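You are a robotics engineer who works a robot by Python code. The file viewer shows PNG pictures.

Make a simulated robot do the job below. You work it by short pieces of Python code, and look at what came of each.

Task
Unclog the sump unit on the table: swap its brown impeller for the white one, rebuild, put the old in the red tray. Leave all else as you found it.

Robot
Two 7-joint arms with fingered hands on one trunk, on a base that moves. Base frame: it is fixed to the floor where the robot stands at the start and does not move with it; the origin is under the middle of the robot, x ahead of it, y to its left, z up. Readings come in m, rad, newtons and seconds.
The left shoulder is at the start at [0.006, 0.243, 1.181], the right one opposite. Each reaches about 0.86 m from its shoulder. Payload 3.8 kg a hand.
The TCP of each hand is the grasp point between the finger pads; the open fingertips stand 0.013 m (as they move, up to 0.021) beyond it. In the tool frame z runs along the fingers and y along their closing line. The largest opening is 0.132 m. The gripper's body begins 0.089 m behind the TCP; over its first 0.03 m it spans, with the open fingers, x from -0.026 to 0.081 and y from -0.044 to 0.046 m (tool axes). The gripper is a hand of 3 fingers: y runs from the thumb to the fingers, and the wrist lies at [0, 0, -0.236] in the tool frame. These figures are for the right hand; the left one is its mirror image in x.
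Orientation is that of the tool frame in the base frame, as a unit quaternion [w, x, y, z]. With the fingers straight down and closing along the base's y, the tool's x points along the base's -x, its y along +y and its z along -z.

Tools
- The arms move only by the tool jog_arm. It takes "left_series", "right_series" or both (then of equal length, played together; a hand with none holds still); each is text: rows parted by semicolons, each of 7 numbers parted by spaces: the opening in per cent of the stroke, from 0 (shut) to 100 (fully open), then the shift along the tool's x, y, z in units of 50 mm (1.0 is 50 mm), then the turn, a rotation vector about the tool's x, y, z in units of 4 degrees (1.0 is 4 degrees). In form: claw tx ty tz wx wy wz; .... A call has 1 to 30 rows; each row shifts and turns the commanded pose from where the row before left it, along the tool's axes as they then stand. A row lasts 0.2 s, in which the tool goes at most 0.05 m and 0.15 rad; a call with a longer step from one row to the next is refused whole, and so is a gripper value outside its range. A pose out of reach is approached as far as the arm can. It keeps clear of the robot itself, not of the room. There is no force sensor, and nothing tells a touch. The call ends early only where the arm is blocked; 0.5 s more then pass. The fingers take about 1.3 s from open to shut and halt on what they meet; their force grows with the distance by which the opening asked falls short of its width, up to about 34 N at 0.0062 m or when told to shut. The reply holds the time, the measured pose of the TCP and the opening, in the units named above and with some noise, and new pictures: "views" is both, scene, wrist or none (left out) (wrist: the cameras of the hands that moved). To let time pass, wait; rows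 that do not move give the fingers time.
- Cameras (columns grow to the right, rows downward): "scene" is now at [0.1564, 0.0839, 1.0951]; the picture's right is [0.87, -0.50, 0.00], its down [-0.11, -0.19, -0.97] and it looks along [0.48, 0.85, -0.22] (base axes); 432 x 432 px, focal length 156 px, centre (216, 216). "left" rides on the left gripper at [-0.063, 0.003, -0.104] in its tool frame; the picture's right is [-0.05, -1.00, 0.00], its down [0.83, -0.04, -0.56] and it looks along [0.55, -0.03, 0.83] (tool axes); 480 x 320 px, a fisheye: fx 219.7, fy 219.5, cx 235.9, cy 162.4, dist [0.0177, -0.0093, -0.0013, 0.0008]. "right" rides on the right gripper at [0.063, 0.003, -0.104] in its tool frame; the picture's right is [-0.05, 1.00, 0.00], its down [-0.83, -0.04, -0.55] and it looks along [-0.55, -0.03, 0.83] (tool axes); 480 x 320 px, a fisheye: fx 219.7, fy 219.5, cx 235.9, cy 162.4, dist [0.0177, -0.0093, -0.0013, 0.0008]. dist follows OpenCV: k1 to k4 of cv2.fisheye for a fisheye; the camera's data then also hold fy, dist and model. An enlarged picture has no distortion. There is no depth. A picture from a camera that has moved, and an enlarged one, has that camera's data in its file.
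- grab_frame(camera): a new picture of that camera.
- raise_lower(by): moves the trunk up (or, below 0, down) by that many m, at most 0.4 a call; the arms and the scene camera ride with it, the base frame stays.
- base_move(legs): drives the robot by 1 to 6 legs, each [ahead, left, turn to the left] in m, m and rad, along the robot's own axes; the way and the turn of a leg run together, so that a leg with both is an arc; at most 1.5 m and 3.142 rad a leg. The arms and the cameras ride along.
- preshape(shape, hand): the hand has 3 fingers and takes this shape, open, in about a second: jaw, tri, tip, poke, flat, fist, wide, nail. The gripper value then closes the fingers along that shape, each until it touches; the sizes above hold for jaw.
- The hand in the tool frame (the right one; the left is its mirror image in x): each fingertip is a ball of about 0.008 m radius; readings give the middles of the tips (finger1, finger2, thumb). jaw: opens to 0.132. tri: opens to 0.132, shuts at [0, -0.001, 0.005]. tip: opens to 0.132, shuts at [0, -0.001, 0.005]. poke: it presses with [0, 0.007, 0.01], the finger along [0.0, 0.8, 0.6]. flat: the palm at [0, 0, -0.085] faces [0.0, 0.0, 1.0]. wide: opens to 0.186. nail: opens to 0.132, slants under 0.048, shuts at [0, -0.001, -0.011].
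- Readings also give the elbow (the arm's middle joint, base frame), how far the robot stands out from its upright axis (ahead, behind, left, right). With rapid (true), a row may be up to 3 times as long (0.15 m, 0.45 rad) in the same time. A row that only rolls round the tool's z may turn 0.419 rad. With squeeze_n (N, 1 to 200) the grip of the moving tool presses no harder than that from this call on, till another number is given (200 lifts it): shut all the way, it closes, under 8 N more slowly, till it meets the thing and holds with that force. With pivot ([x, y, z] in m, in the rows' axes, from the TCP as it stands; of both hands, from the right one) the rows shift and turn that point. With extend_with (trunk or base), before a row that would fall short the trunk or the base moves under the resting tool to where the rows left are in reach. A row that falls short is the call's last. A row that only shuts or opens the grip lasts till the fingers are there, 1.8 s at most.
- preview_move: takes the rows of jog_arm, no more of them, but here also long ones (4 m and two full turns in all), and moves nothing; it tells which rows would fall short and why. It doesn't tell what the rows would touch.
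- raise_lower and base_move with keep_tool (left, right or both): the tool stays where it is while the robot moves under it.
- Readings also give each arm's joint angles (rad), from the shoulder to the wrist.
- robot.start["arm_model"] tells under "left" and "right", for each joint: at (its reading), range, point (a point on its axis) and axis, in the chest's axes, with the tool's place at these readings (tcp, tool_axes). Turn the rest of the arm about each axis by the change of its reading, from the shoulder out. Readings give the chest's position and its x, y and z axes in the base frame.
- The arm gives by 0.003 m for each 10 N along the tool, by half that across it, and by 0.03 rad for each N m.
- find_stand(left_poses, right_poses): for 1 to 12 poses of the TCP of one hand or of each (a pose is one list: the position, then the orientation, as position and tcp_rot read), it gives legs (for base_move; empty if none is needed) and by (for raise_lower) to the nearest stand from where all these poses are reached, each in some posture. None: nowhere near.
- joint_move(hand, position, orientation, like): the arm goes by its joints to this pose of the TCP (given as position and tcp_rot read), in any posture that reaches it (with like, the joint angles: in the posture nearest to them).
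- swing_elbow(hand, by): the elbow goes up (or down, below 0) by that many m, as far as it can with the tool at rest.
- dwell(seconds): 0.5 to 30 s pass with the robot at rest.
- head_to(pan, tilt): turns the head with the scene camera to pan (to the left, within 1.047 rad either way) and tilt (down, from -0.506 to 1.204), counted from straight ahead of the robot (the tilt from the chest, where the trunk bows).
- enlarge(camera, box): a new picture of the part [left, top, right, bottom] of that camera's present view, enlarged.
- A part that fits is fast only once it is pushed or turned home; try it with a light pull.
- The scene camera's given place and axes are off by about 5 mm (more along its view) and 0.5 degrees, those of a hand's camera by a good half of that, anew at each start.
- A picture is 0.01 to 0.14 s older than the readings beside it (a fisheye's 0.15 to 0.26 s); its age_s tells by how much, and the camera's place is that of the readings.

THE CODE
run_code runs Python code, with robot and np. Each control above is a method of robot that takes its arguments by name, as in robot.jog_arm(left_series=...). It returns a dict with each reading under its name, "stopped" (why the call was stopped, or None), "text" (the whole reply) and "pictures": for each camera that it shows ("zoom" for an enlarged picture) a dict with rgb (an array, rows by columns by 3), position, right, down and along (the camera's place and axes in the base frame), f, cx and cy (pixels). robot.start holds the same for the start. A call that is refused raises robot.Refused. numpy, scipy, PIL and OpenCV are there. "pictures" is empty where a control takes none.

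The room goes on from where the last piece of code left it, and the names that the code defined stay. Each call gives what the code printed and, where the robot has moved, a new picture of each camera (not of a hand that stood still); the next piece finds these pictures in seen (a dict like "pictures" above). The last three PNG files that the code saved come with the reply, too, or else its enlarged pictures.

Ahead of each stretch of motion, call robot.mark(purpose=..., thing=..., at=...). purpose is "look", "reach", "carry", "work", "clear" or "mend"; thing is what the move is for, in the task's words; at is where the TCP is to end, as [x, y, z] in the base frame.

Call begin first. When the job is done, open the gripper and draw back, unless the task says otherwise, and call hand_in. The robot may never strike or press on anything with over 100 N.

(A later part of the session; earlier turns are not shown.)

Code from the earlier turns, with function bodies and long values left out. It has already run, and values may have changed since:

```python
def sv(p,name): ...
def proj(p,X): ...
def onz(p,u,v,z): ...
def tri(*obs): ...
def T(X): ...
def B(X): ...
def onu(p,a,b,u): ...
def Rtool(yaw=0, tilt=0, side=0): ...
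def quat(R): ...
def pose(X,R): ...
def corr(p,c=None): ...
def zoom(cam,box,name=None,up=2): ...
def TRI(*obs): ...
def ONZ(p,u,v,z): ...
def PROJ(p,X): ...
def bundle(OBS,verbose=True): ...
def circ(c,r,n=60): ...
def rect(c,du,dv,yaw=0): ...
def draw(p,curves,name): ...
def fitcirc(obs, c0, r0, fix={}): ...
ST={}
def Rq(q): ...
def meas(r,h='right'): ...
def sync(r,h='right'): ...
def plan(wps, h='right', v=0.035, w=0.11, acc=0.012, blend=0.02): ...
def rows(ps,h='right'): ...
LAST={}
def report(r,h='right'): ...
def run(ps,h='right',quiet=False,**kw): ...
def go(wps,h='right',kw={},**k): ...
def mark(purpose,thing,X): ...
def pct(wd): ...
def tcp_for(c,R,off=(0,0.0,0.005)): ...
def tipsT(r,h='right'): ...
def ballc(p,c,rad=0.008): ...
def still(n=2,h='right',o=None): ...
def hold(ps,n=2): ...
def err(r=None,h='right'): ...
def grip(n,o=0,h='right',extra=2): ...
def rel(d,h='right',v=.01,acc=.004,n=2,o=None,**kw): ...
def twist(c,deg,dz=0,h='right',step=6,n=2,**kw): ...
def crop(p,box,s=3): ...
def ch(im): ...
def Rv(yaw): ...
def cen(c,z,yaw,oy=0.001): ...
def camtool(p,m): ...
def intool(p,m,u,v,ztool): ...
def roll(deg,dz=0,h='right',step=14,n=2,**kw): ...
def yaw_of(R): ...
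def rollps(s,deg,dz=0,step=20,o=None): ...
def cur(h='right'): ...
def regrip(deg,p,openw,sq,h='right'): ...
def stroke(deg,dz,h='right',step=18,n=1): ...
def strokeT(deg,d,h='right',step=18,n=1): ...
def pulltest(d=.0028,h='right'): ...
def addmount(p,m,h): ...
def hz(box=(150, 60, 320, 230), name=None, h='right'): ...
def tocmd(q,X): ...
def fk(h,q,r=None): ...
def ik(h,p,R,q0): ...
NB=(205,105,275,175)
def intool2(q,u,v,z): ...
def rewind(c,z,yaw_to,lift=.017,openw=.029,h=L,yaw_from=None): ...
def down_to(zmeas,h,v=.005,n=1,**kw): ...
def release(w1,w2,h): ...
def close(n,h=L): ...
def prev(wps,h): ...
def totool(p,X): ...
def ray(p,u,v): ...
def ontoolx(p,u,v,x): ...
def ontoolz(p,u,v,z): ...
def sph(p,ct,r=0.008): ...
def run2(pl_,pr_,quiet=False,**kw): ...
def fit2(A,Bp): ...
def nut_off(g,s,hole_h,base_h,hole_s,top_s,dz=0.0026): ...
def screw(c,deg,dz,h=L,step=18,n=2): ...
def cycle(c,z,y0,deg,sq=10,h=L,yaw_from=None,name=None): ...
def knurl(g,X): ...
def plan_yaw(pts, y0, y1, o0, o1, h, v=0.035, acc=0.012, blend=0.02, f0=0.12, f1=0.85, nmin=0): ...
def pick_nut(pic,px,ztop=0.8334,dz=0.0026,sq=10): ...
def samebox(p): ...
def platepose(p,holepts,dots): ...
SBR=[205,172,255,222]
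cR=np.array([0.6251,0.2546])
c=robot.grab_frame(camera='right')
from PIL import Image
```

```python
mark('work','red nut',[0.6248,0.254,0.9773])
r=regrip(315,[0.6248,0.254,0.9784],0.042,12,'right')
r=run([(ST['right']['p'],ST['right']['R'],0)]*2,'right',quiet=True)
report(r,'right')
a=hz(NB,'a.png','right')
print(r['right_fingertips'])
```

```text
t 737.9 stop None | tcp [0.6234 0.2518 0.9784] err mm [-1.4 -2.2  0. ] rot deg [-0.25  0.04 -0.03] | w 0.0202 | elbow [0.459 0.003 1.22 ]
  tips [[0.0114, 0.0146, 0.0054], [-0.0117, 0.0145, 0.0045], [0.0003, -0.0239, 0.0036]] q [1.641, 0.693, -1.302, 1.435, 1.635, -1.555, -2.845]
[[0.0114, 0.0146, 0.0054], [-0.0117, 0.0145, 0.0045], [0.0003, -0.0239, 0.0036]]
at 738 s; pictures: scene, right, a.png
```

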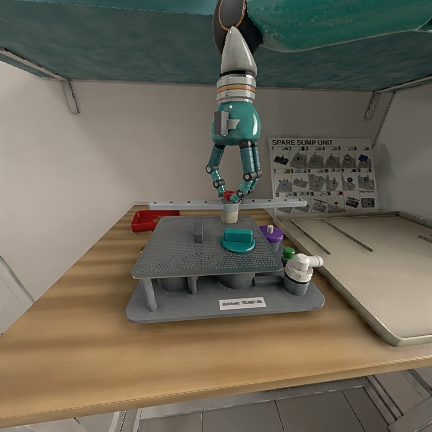

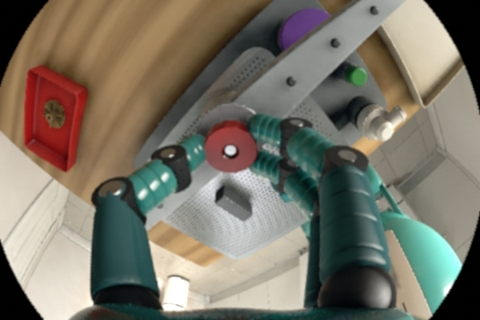

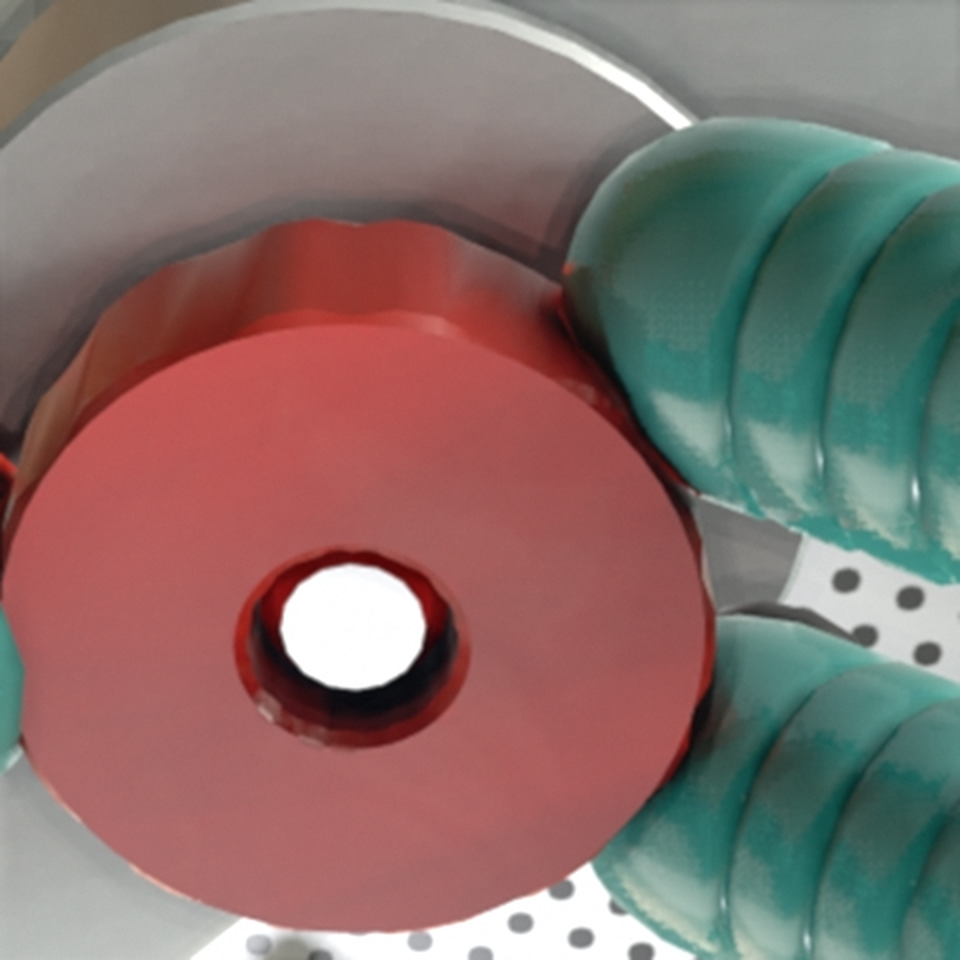

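```python
r=screw((0.6254,0.2552),-315,-0.0011,'right',step=20,n=2)
a=hz(NB,'a.png','right'); b=zoom('scene',SBR,'b.png')
```

```text
t 742.0 stop None | tcp [0.6251 0.2505 0.978 ] err mm [-0.8 -3.5  0.7] rot deg [-0.4   0.32 -0.06] | w 0.0207 | elbow [0.454 0.009 1.249]
  tips [[0.0114, 0.0146, 0.0054], [-0.0117, 0.0145, 0.0045], [0.0006, -0.0221, 0.0034]] q [1.747, 0.707, -1.477, 1.424, 1.754, -1.443, 2.635]
at 742 s; pictures: scene, right, a.png, b.png
```

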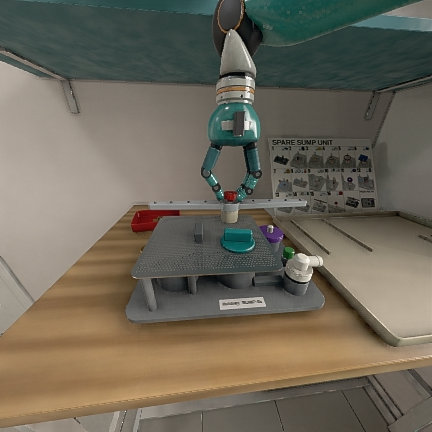

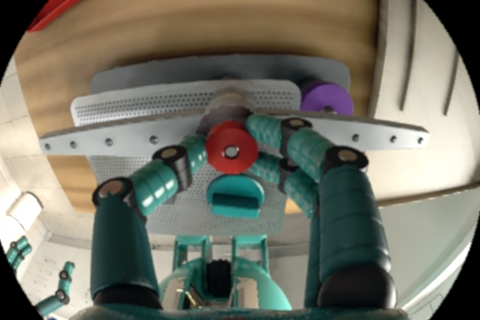

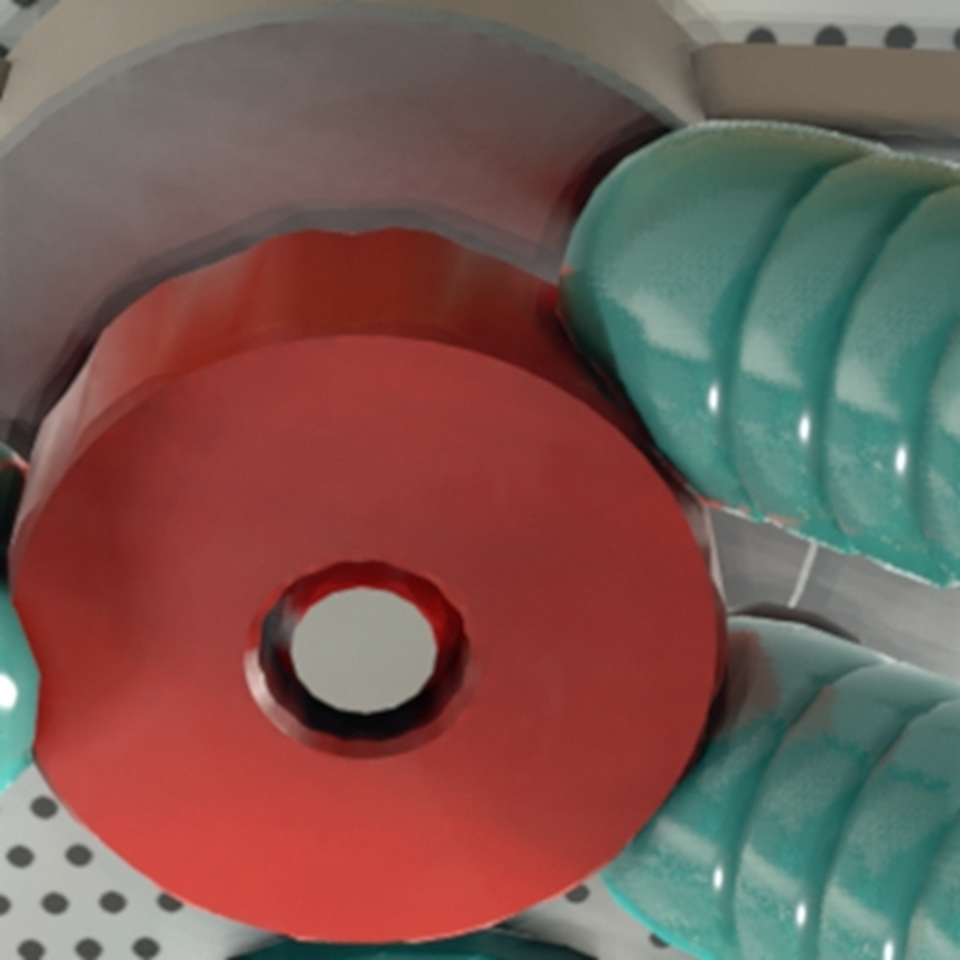

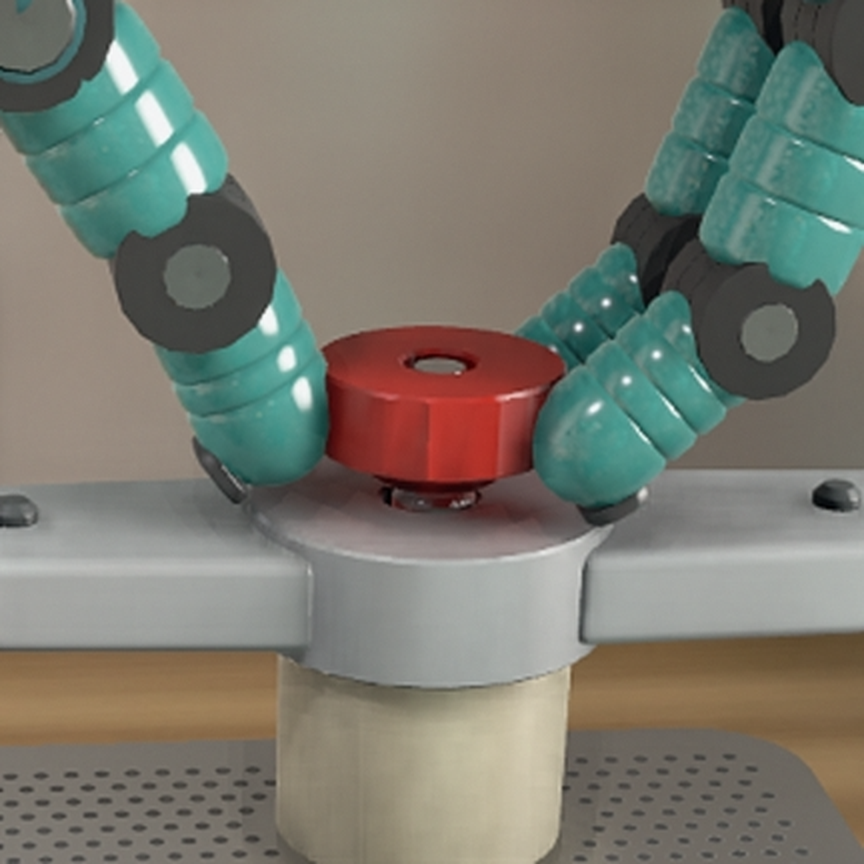

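```python
mark('work','red nut',[0.6251,0.2545,0.9775])
r=regrip(315,[0.6250,0.2548,0.9785],0.042,12,'right')
r=run([(ST['right']['p'],ST['right']['R'],0)]*2,'right',quiet=True)
report(r,'right')
a=hz(NB,'a.png','right')
```

```text
t 749.6 stop None | tcp [0.6244 0.2545 0.9785] err mm [-0.6 -0.3  0. ] rot deg [-0.09  0.07  0.08] | w 0.0229 | elbow [0.458 0.007 1.219]
  tips [[0.0122, 0.0182, 0.0039], [-0.0122, 0.0166, 0.0052], [0.0001, -0.0208, 0.0038]] q [1.637, 0.686, -1.293, 1.426, 1.63, -1.562, -2.845]
at 750 s; pictures: scene, right, a.png
```

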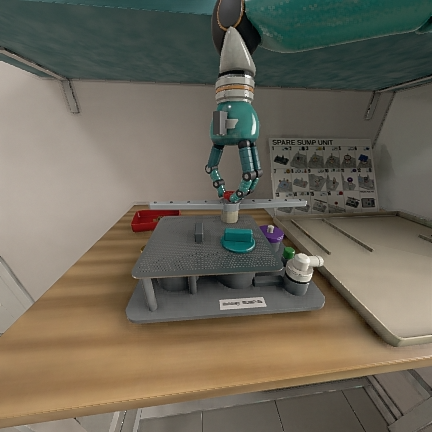

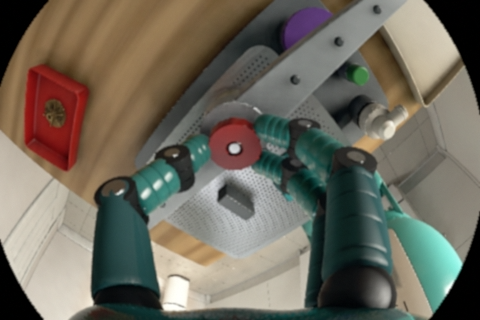

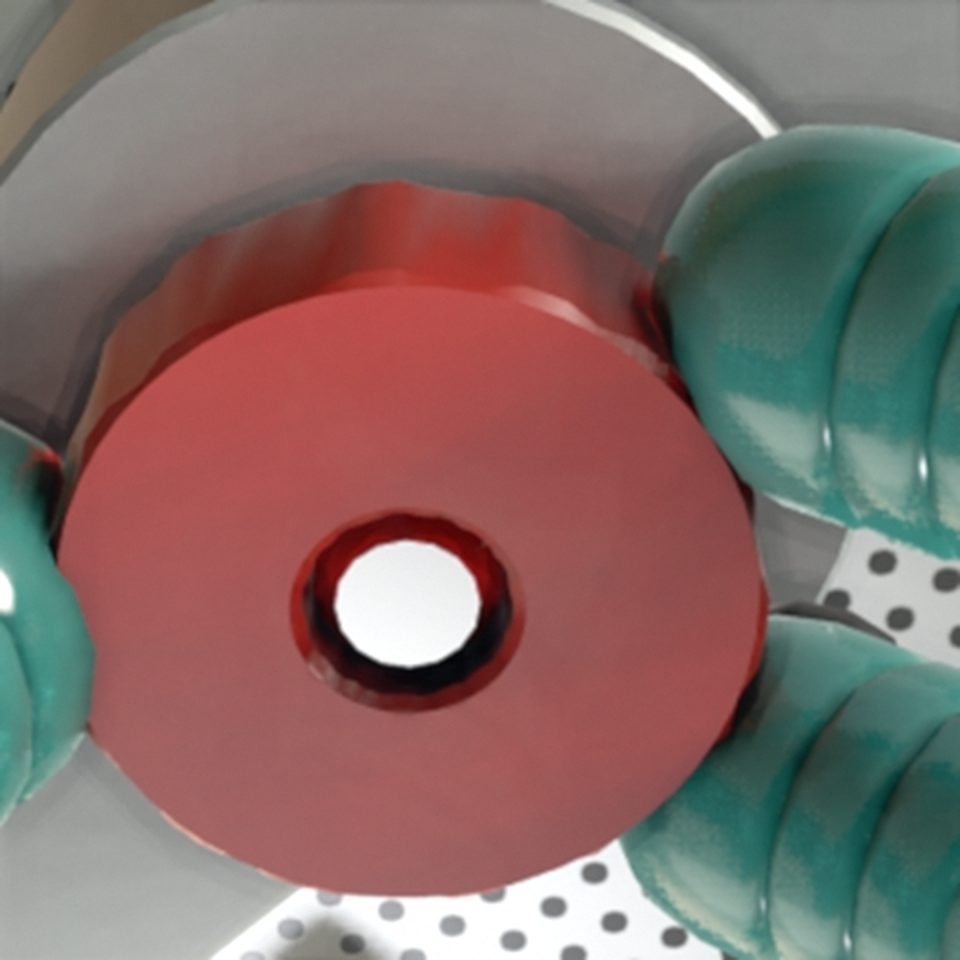

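```python
r=screw((0.6251,0.2549),-315,-0.0011,'right',step=20,n=2)
a=hz(NB,'a.png','right'); b=zoom('scene',SBR,'b.png')
```

```text
t 753.7 stop None | tcp [0.6229 0.2544 0.977 ] err mm [-2.2 -0.3 -0.4] rot deg [-0.09  0.14 -0.4 ] | w 0.0232 | elbow [0.454 0.009 1.252]
  tips [[0.0122, 0.0182, 0.0039], [-0.0122, 0.0166, 0.0052], [0.0005, -0.0192, 0.0051]] q [1.754, 0.707, -1.489, 1.429, 1.763, -1.431, 2.644]
at 754 s; pictures: scene, right, a.png, b.png
```

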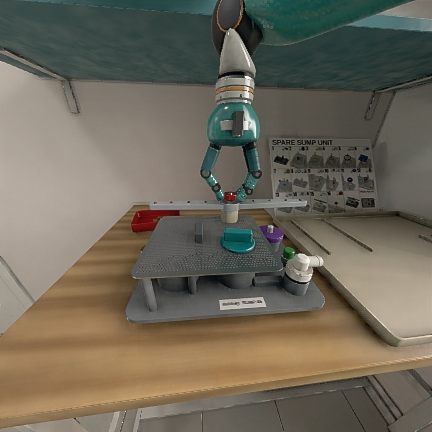

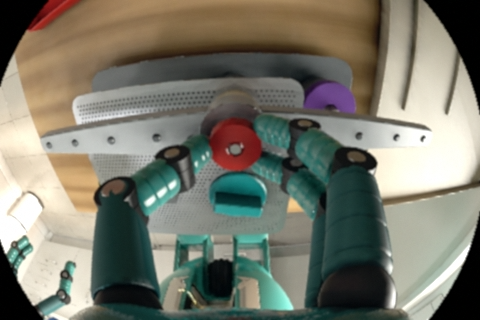

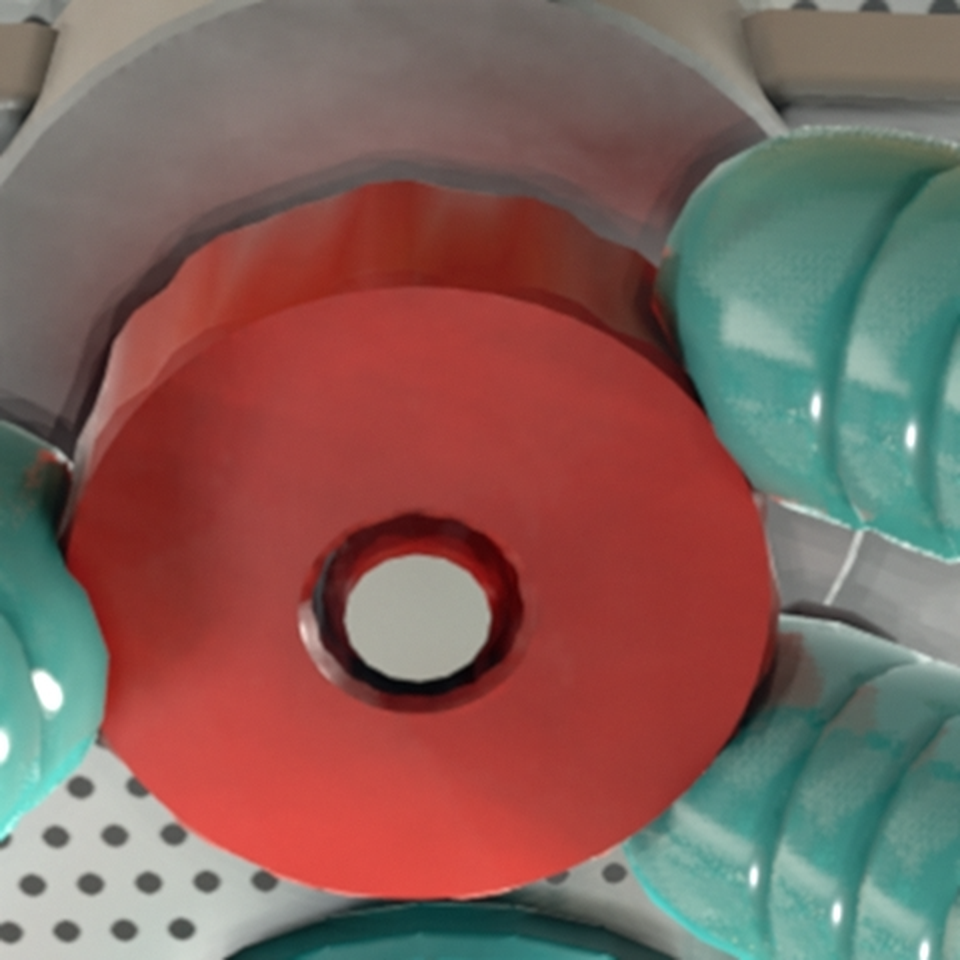

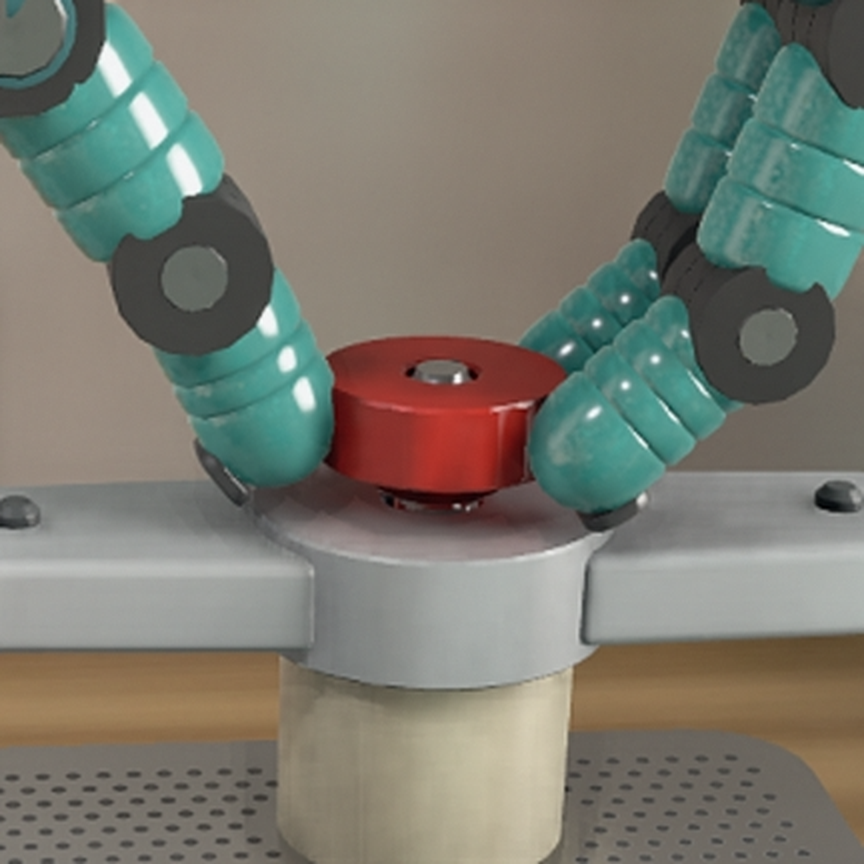

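```python
mark('work','red nut',[0.6251,0.2547,0.9775])
r=regrip(315,[0.6250,0.2548,0.9782],0.042,18,'right')
r=run([(ST['right']['p'],ST['right']['R'],0)]*2,'right',quiet=True)
report(r,'right')
a=hz(NB,'a.png','right')
r=screw((0.6251,0.2549),-150,-0.0005,'right',step=16,n=2)
a=hz(NB,'b.png','right'); b=zoom('scene',SBR,'c.png')
```

```text
t 760.9 stop None | tcp [0.6235 0.2528 0.9766] err mm [-1.5 -2.  -1.6] rot deg [-0.09  0.07 -0.17] | w 0.0216 | elbow [0.461 0.004 1.218]
  tips [[0.0127, 0.0159, 0.0047], [-0.0118, 0.0148, 0.005], [0.0009, -0.0215, 0.0043]] q [1.642, 0.689, -1.302, 1.433, 1.635, -1.555, -2.841]
t 763.8 stop None | tcp [0.6247 0.2543 0.9775] err mm [-0.5 -0.8 -0.2] rot deg [0.18 0.18 0.22] | w 0.0215 | elbow [0.457 0.004 1.227]
  tips [[0.0123, 0.0154, 0.0053], [-0.0111, 0.0156, 0.0054], [0.0009, -0.0215, 0.0043]] q [1.674, 0.698, -1.358, 1.429, 1.674, -1.511, -0.234]
at 764 s; pictures: scene, right, a.png, b.png, c.png
```

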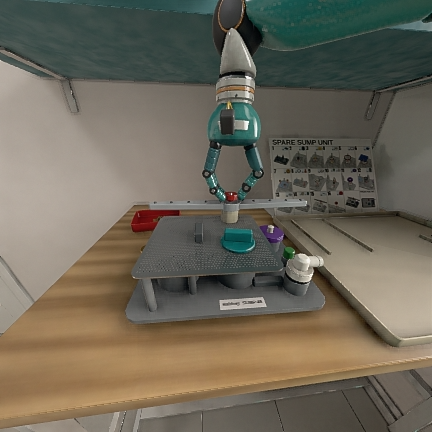

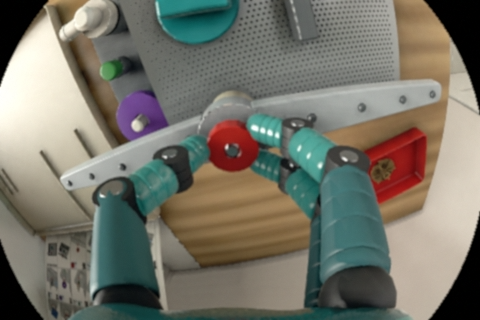

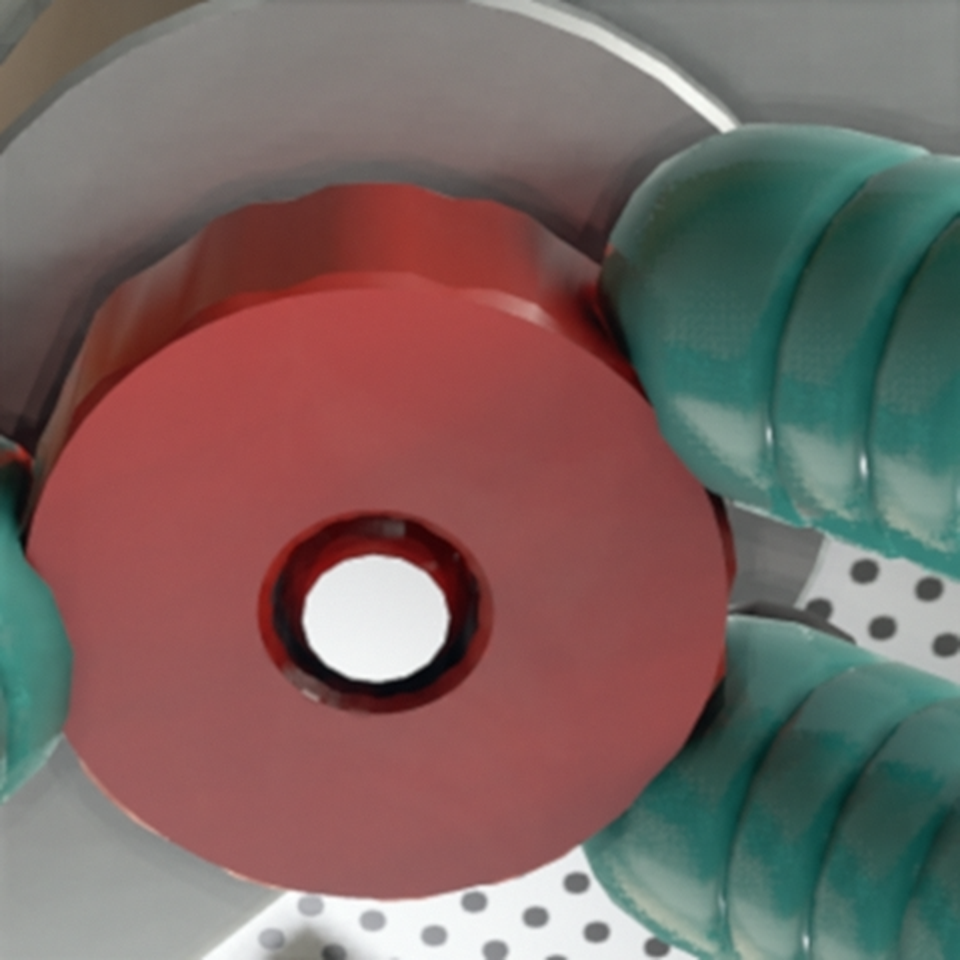

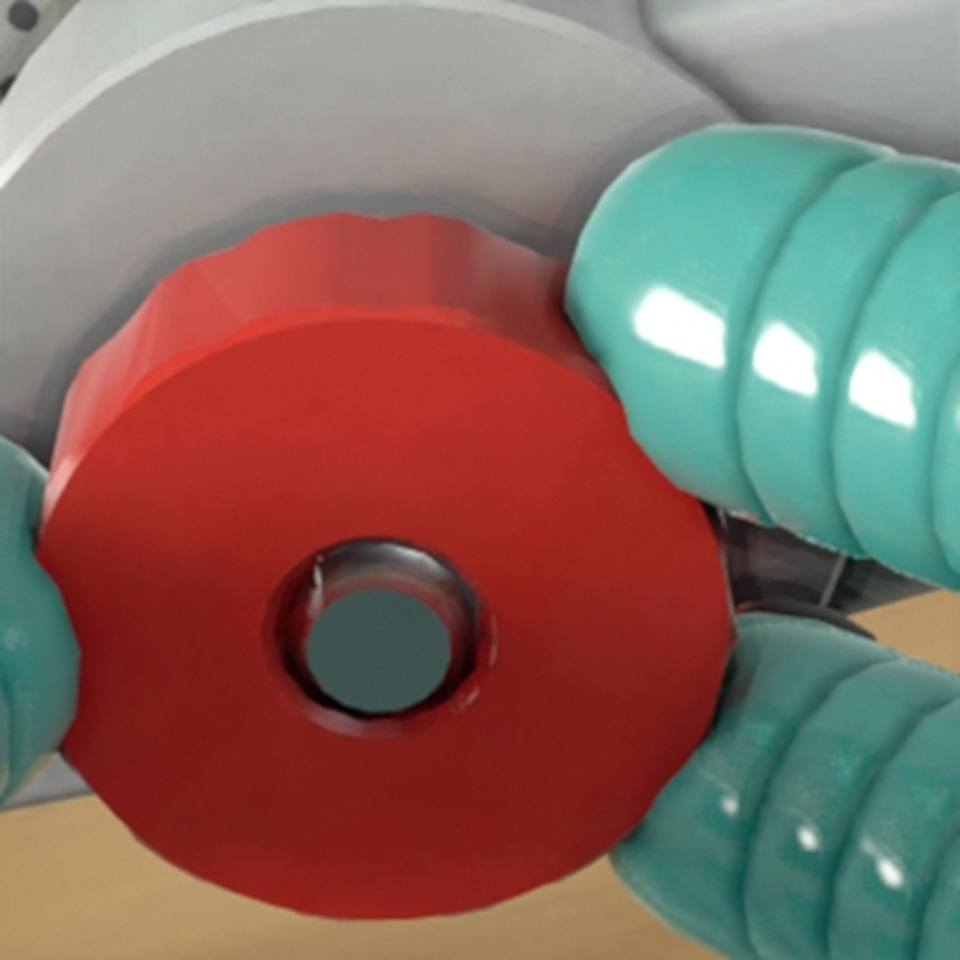

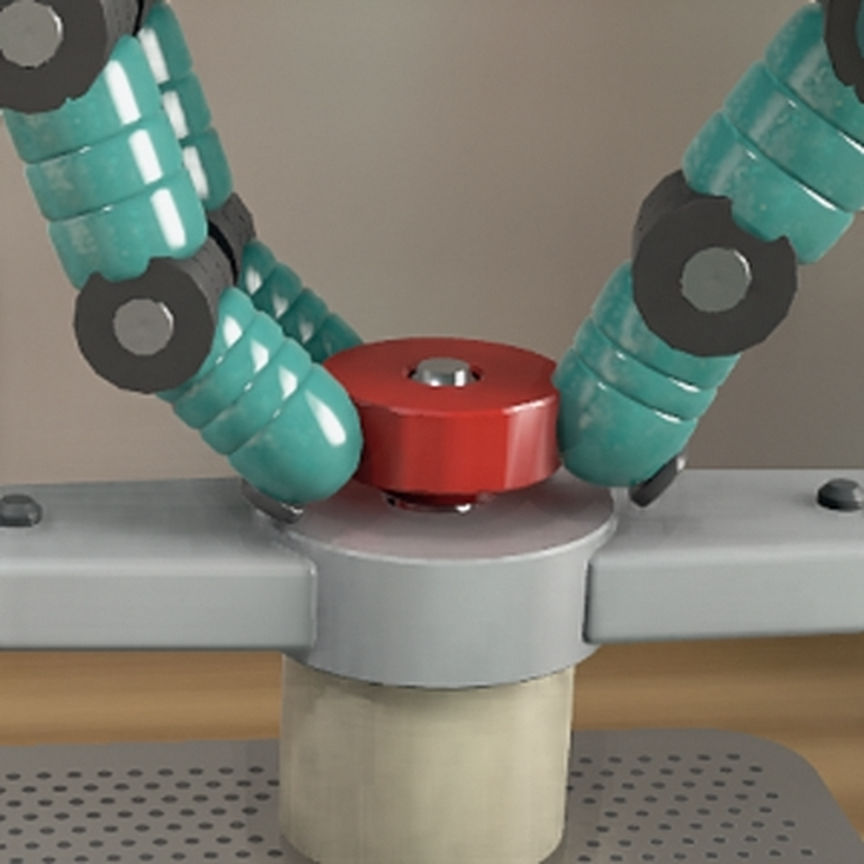

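```python
r=screw((0.6251,0.2549),-30,-0.0001,'right',step=6,n=2)
a=hz(NB,'b.png','right'); b=zoom('scene',SBR,'c.png')
```

```text
t 765.7 stop None | tcp [0.6212 0.2561 0.9768] err mm [-4.   1.1 -0.8] rot deg [0.22 0.12 0.19] | w 0.0213 | elbow [0.454 0.006 1.232]
  tips [[0.0118, 0.011, 0.0039], [-0.0127, 0.0185, 0.0061], [0.0, -0.0204, 0.0034]] q [1.688, 0.7, -1.379, 1.438, 1.691, -1.496, 0.297]
at 766 s; pictures: scene, right, b.png, c.png
```

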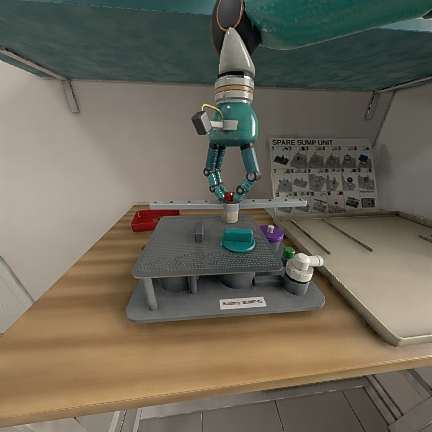

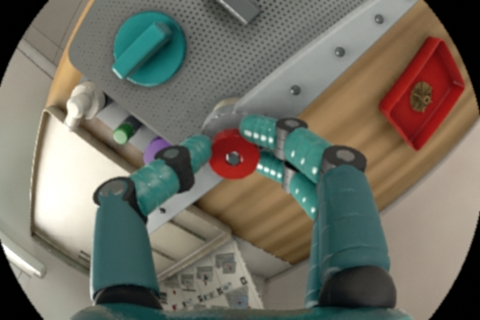

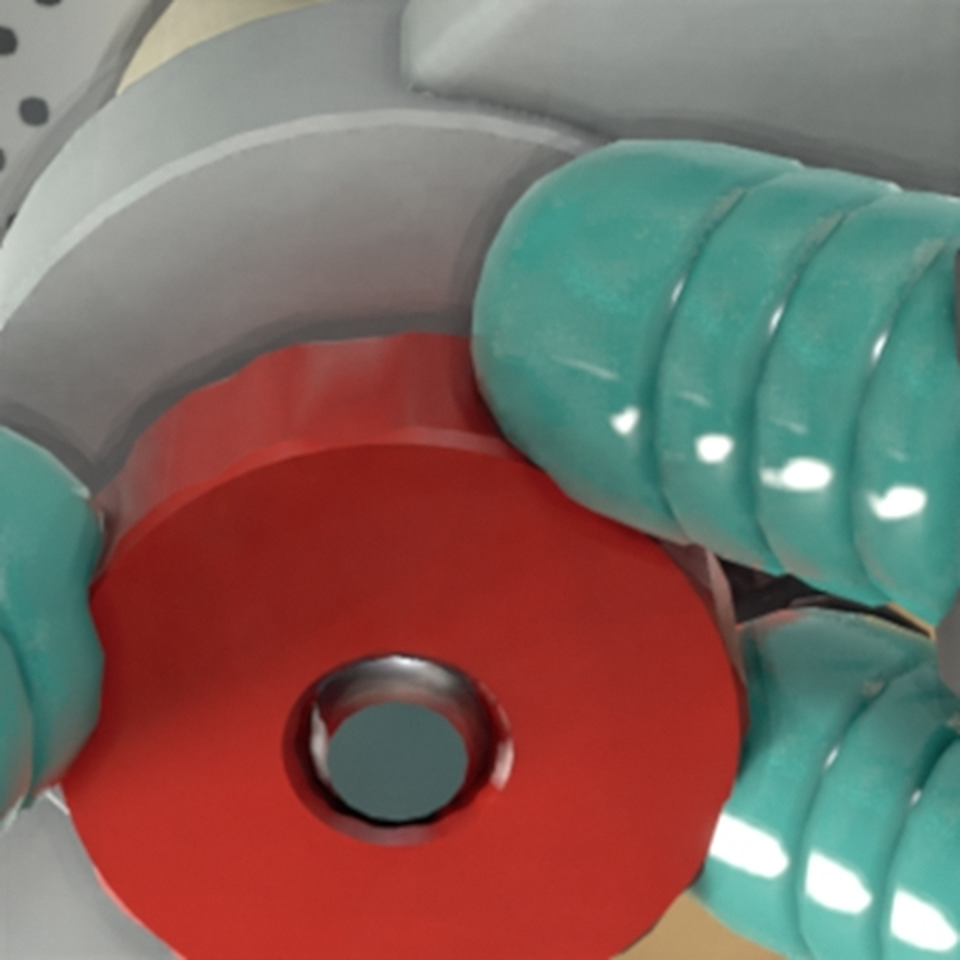

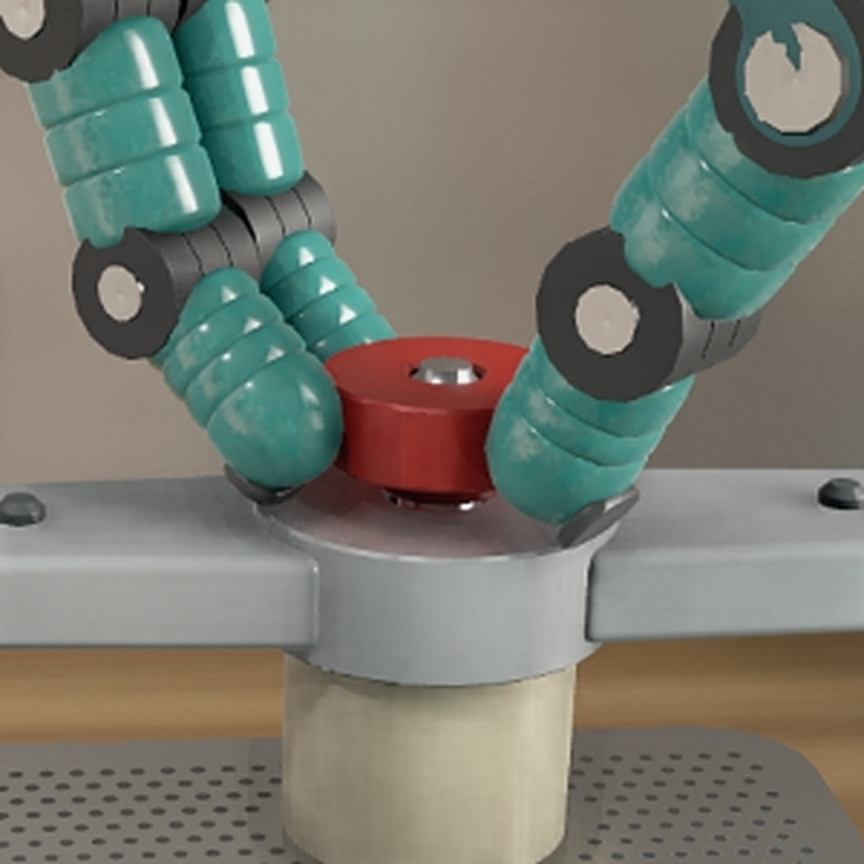

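```python
s=cur('right'); print(yaw_of(s[1]))
wps=[([0.6235,0.2545,0.997],s[1],pct(0.06)),([0.57,0.20,1.002],s[1],pct(0.075)),([0.44,0.03,0.99],Rv(-20),pct(0.09))]
print(prev(wps,'right'))
```

```text
-45.000000000000036
every row is in reach
right fingertips at the last pose, as now bent (base frame): [[0.375, 0.216, 0.987], [0.398, 0.225, 0.985], [0.389, 0.185, 0.988]]
at 766 s; pictures: scene
```

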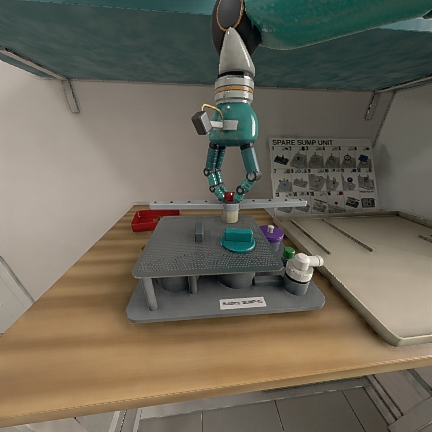

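```python
mark('clear','red nut',[0.44,0.03,0.99])
s=cur('right')
r=run([(s[0],s[1],pct(0.032)),(s[0],s[1],pct(0.046)),(s[0]+[0,0,0.002],s[1],pct(0.05))],'right',quiet=True)
print(r['right_width'],r['right_fingertips'])
wps=[([0.6245,0.2548,0.999],s[1],pct(0.062)),([0.57,0.20,1.002],s[1],pct(0.075)),([0.44,0.03,0.99],Rv(-20),pct(0.09))]
r=run(plan(wps,'right',v=0.035,acc=0.008,blend=0.008),'right')
z1=zoom('scene',[120,180,340,330],'a.png'); z2=zoom('scene',SBR,'b.png'); z3=zoom('scene',[120,190,200,250],'c.png')
```

```text
0.0491 [[0.0123, 0.0323, 0.0055], [-0.0122, 0.0331, 0.006], [0.0007, -0.0339, 0.0045]]
t 770.5 stop None | tcp [0.4382 0.0296 0.9914] err mm [-1.8 -0.4  1.4] rot deg [ 0.    0.   -0.17] | w 0.089 | elbow [ 0.261 -0.21   1.268]
  tips [[0.0119, 0.0521, 0.006], [-0.013, 0.0527, 0.0049], [0.0009, -0.0541, 0.0045]] q [1.457, 1.63, -1.271, 2.328, 1.74, -1.408, -0.192]
at 771 s; pictures: scene, right, a.png, b.png, c.png
```

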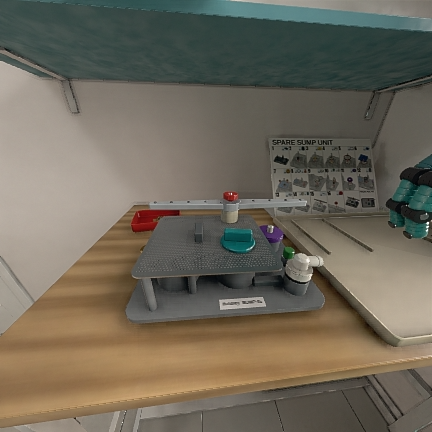

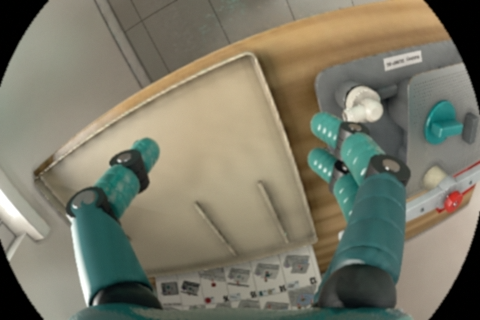

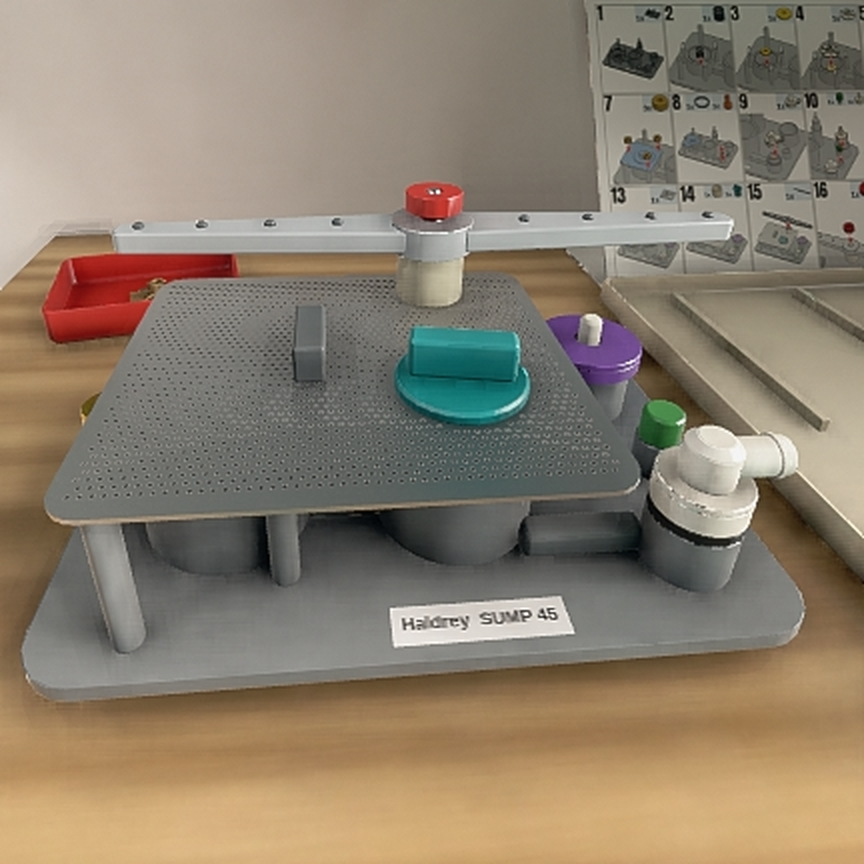

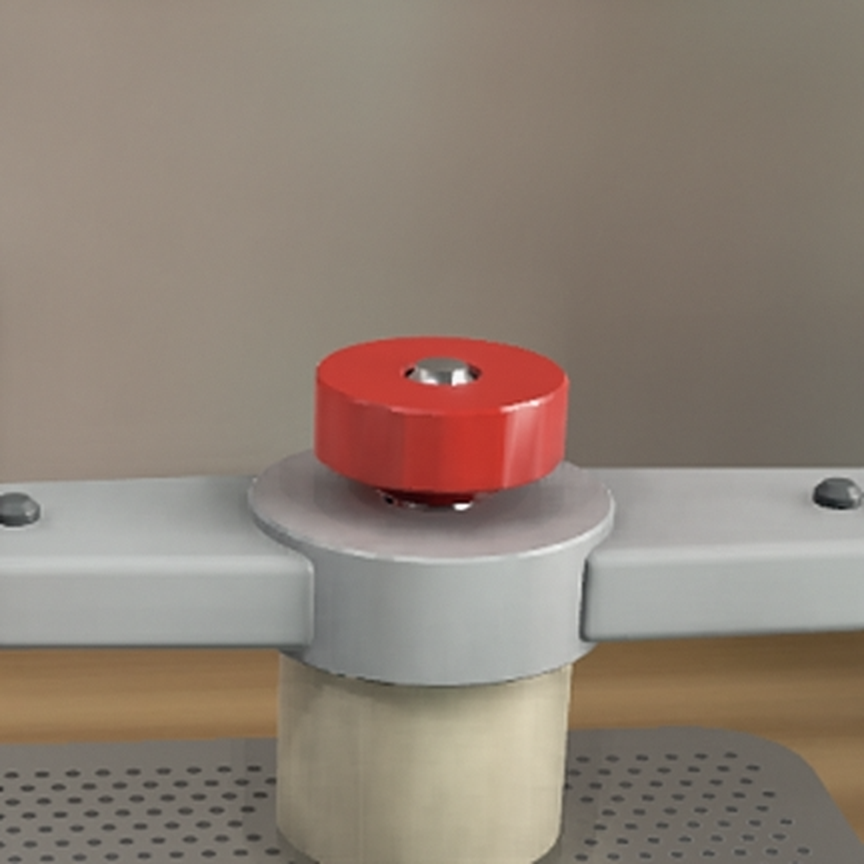

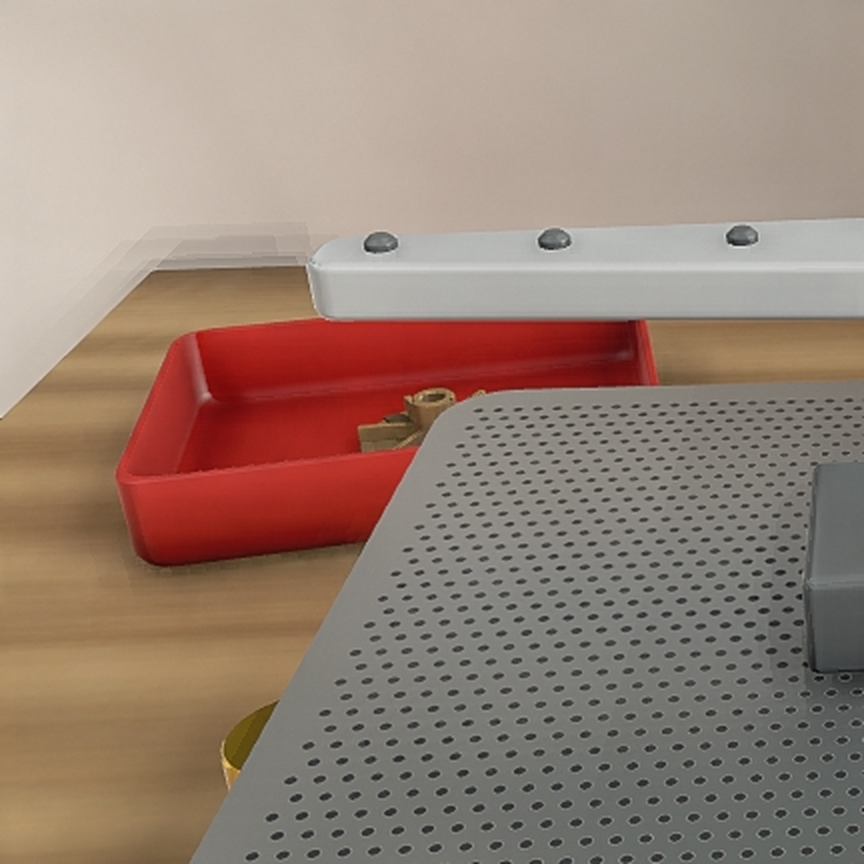

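```python
import glob,os
print([(f,int(os.path.getmtime(f))%100000) for f in sorted(glob.glob('*.png'),key=os.path.getmtime)])
def ispic(v): return isinstance(v,dict) and 'rgb' in v
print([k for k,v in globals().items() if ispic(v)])
print(robot.start['pictures'].keys())
Image.fromarray(robot.start['pictures']['scene']['rgb']).resize((864,864),Image.LANCZOS).save('start.png')
z=zoom('scene',[130,255,170,295],'g.png')
z=zoom('scene',[265,135,380,220],'h.png')
```

```text
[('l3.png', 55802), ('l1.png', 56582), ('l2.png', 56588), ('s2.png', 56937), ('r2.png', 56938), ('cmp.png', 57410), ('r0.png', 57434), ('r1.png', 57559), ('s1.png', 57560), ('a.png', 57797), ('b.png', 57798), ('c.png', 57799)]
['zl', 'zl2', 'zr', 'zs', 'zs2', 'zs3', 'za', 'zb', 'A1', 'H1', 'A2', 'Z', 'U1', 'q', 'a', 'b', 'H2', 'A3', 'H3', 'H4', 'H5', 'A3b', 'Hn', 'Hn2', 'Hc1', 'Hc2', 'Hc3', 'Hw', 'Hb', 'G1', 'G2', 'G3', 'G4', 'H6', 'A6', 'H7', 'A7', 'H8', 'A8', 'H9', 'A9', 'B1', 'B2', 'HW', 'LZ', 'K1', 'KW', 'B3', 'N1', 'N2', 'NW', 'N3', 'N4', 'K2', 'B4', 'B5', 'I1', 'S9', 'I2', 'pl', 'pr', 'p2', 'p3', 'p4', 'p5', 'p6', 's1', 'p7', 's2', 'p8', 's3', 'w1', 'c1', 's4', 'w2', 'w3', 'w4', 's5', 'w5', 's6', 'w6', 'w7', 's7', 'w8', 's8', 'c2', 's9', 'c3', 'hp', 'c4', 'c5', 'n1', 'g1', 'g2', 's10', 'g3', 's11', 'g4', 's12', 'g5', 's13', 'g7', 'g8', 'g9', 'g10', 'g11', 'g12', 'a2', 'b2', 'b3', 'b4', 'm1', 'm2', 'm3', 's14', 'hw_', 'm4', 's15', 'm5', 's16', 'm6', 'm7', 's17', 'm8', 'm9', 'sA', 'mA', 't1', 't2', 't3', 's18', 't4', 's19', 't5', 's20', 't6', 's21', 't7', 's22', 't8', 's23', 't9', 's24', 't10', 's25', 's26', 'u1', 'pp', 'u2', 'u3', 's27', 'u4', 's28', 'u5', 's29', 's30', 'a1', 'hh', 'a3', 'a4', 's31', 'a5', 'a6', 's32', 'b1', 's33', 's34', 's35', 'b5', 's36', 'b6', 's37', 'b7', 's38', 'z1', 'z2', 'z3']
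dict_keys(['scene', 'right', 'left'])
at 771 s; pictures: start.png, g.png, h.png
```

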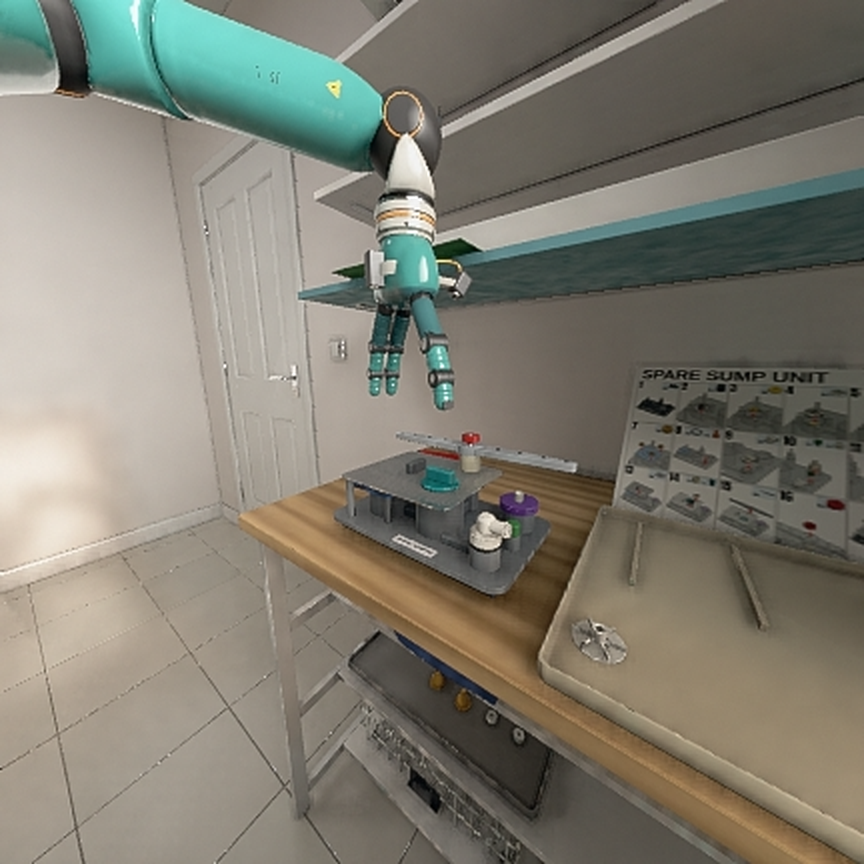

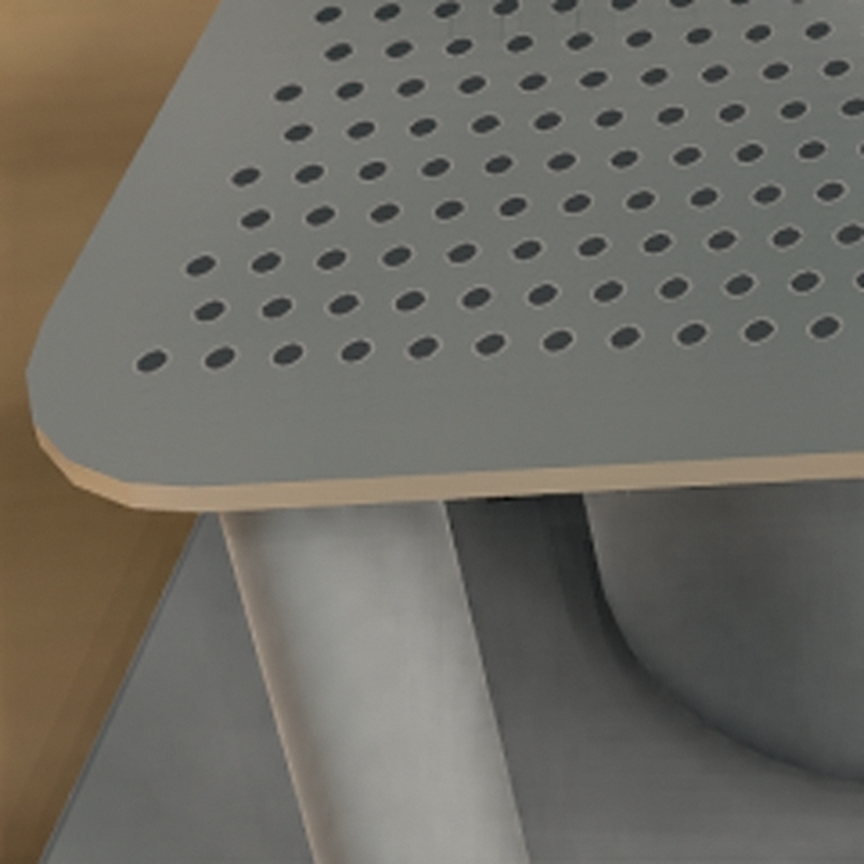

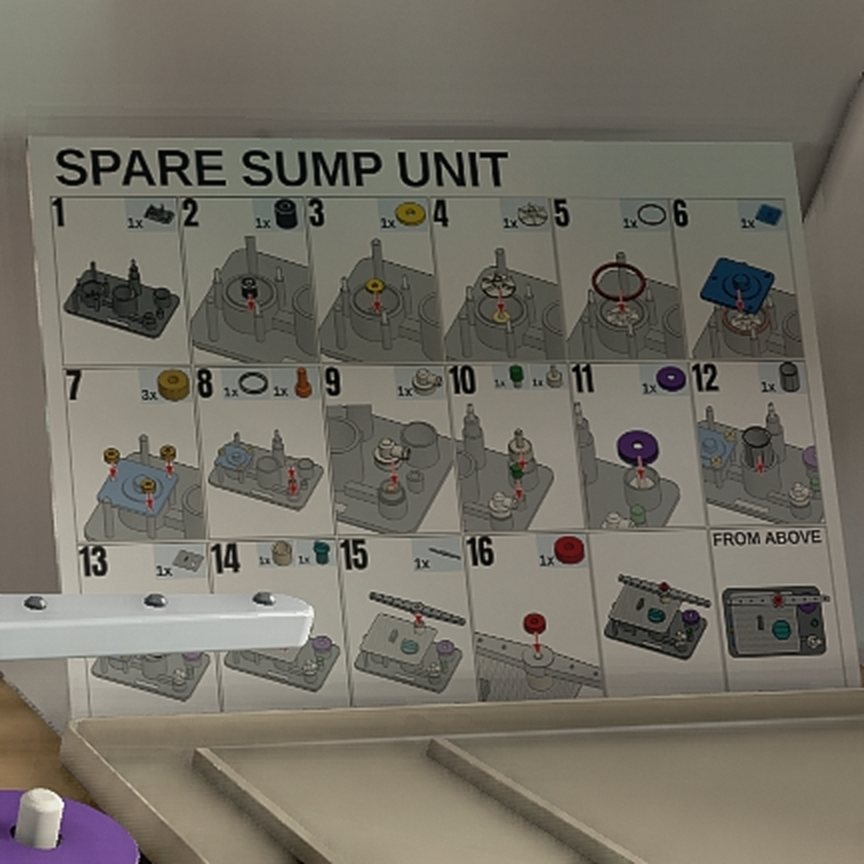

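```python
names=['zl','zl2','zr','zs','zs2','zs3','za','zb','A1','H1','A2','Z','U1','H2','A3','H3']
from PIL import ImageDraw
sheet=Image.new('RGB',(1400,1400))
for i,n in enumerate(names):
    im=Image.fromarray(globals()[n]['rgb']); im.thumbnail((350,350)); ImageDraw.Draw(im).text((4,4),n,fill=(255,255,0)); sheet.paste(im,((i%4)*350,(i//4)*350))
sheet.save('cmp.png')
c=robot.grab_frame(camera='left'); Image.fromarray(c['pictures']['left']['rgb']).resize((960,640),Image.LANCZOS).save('l.png')
z=zoom('right',[300,30,480,240],'r.png')
```

```text
at 771 s; pictures: cmp.png, l.png, r.png
```

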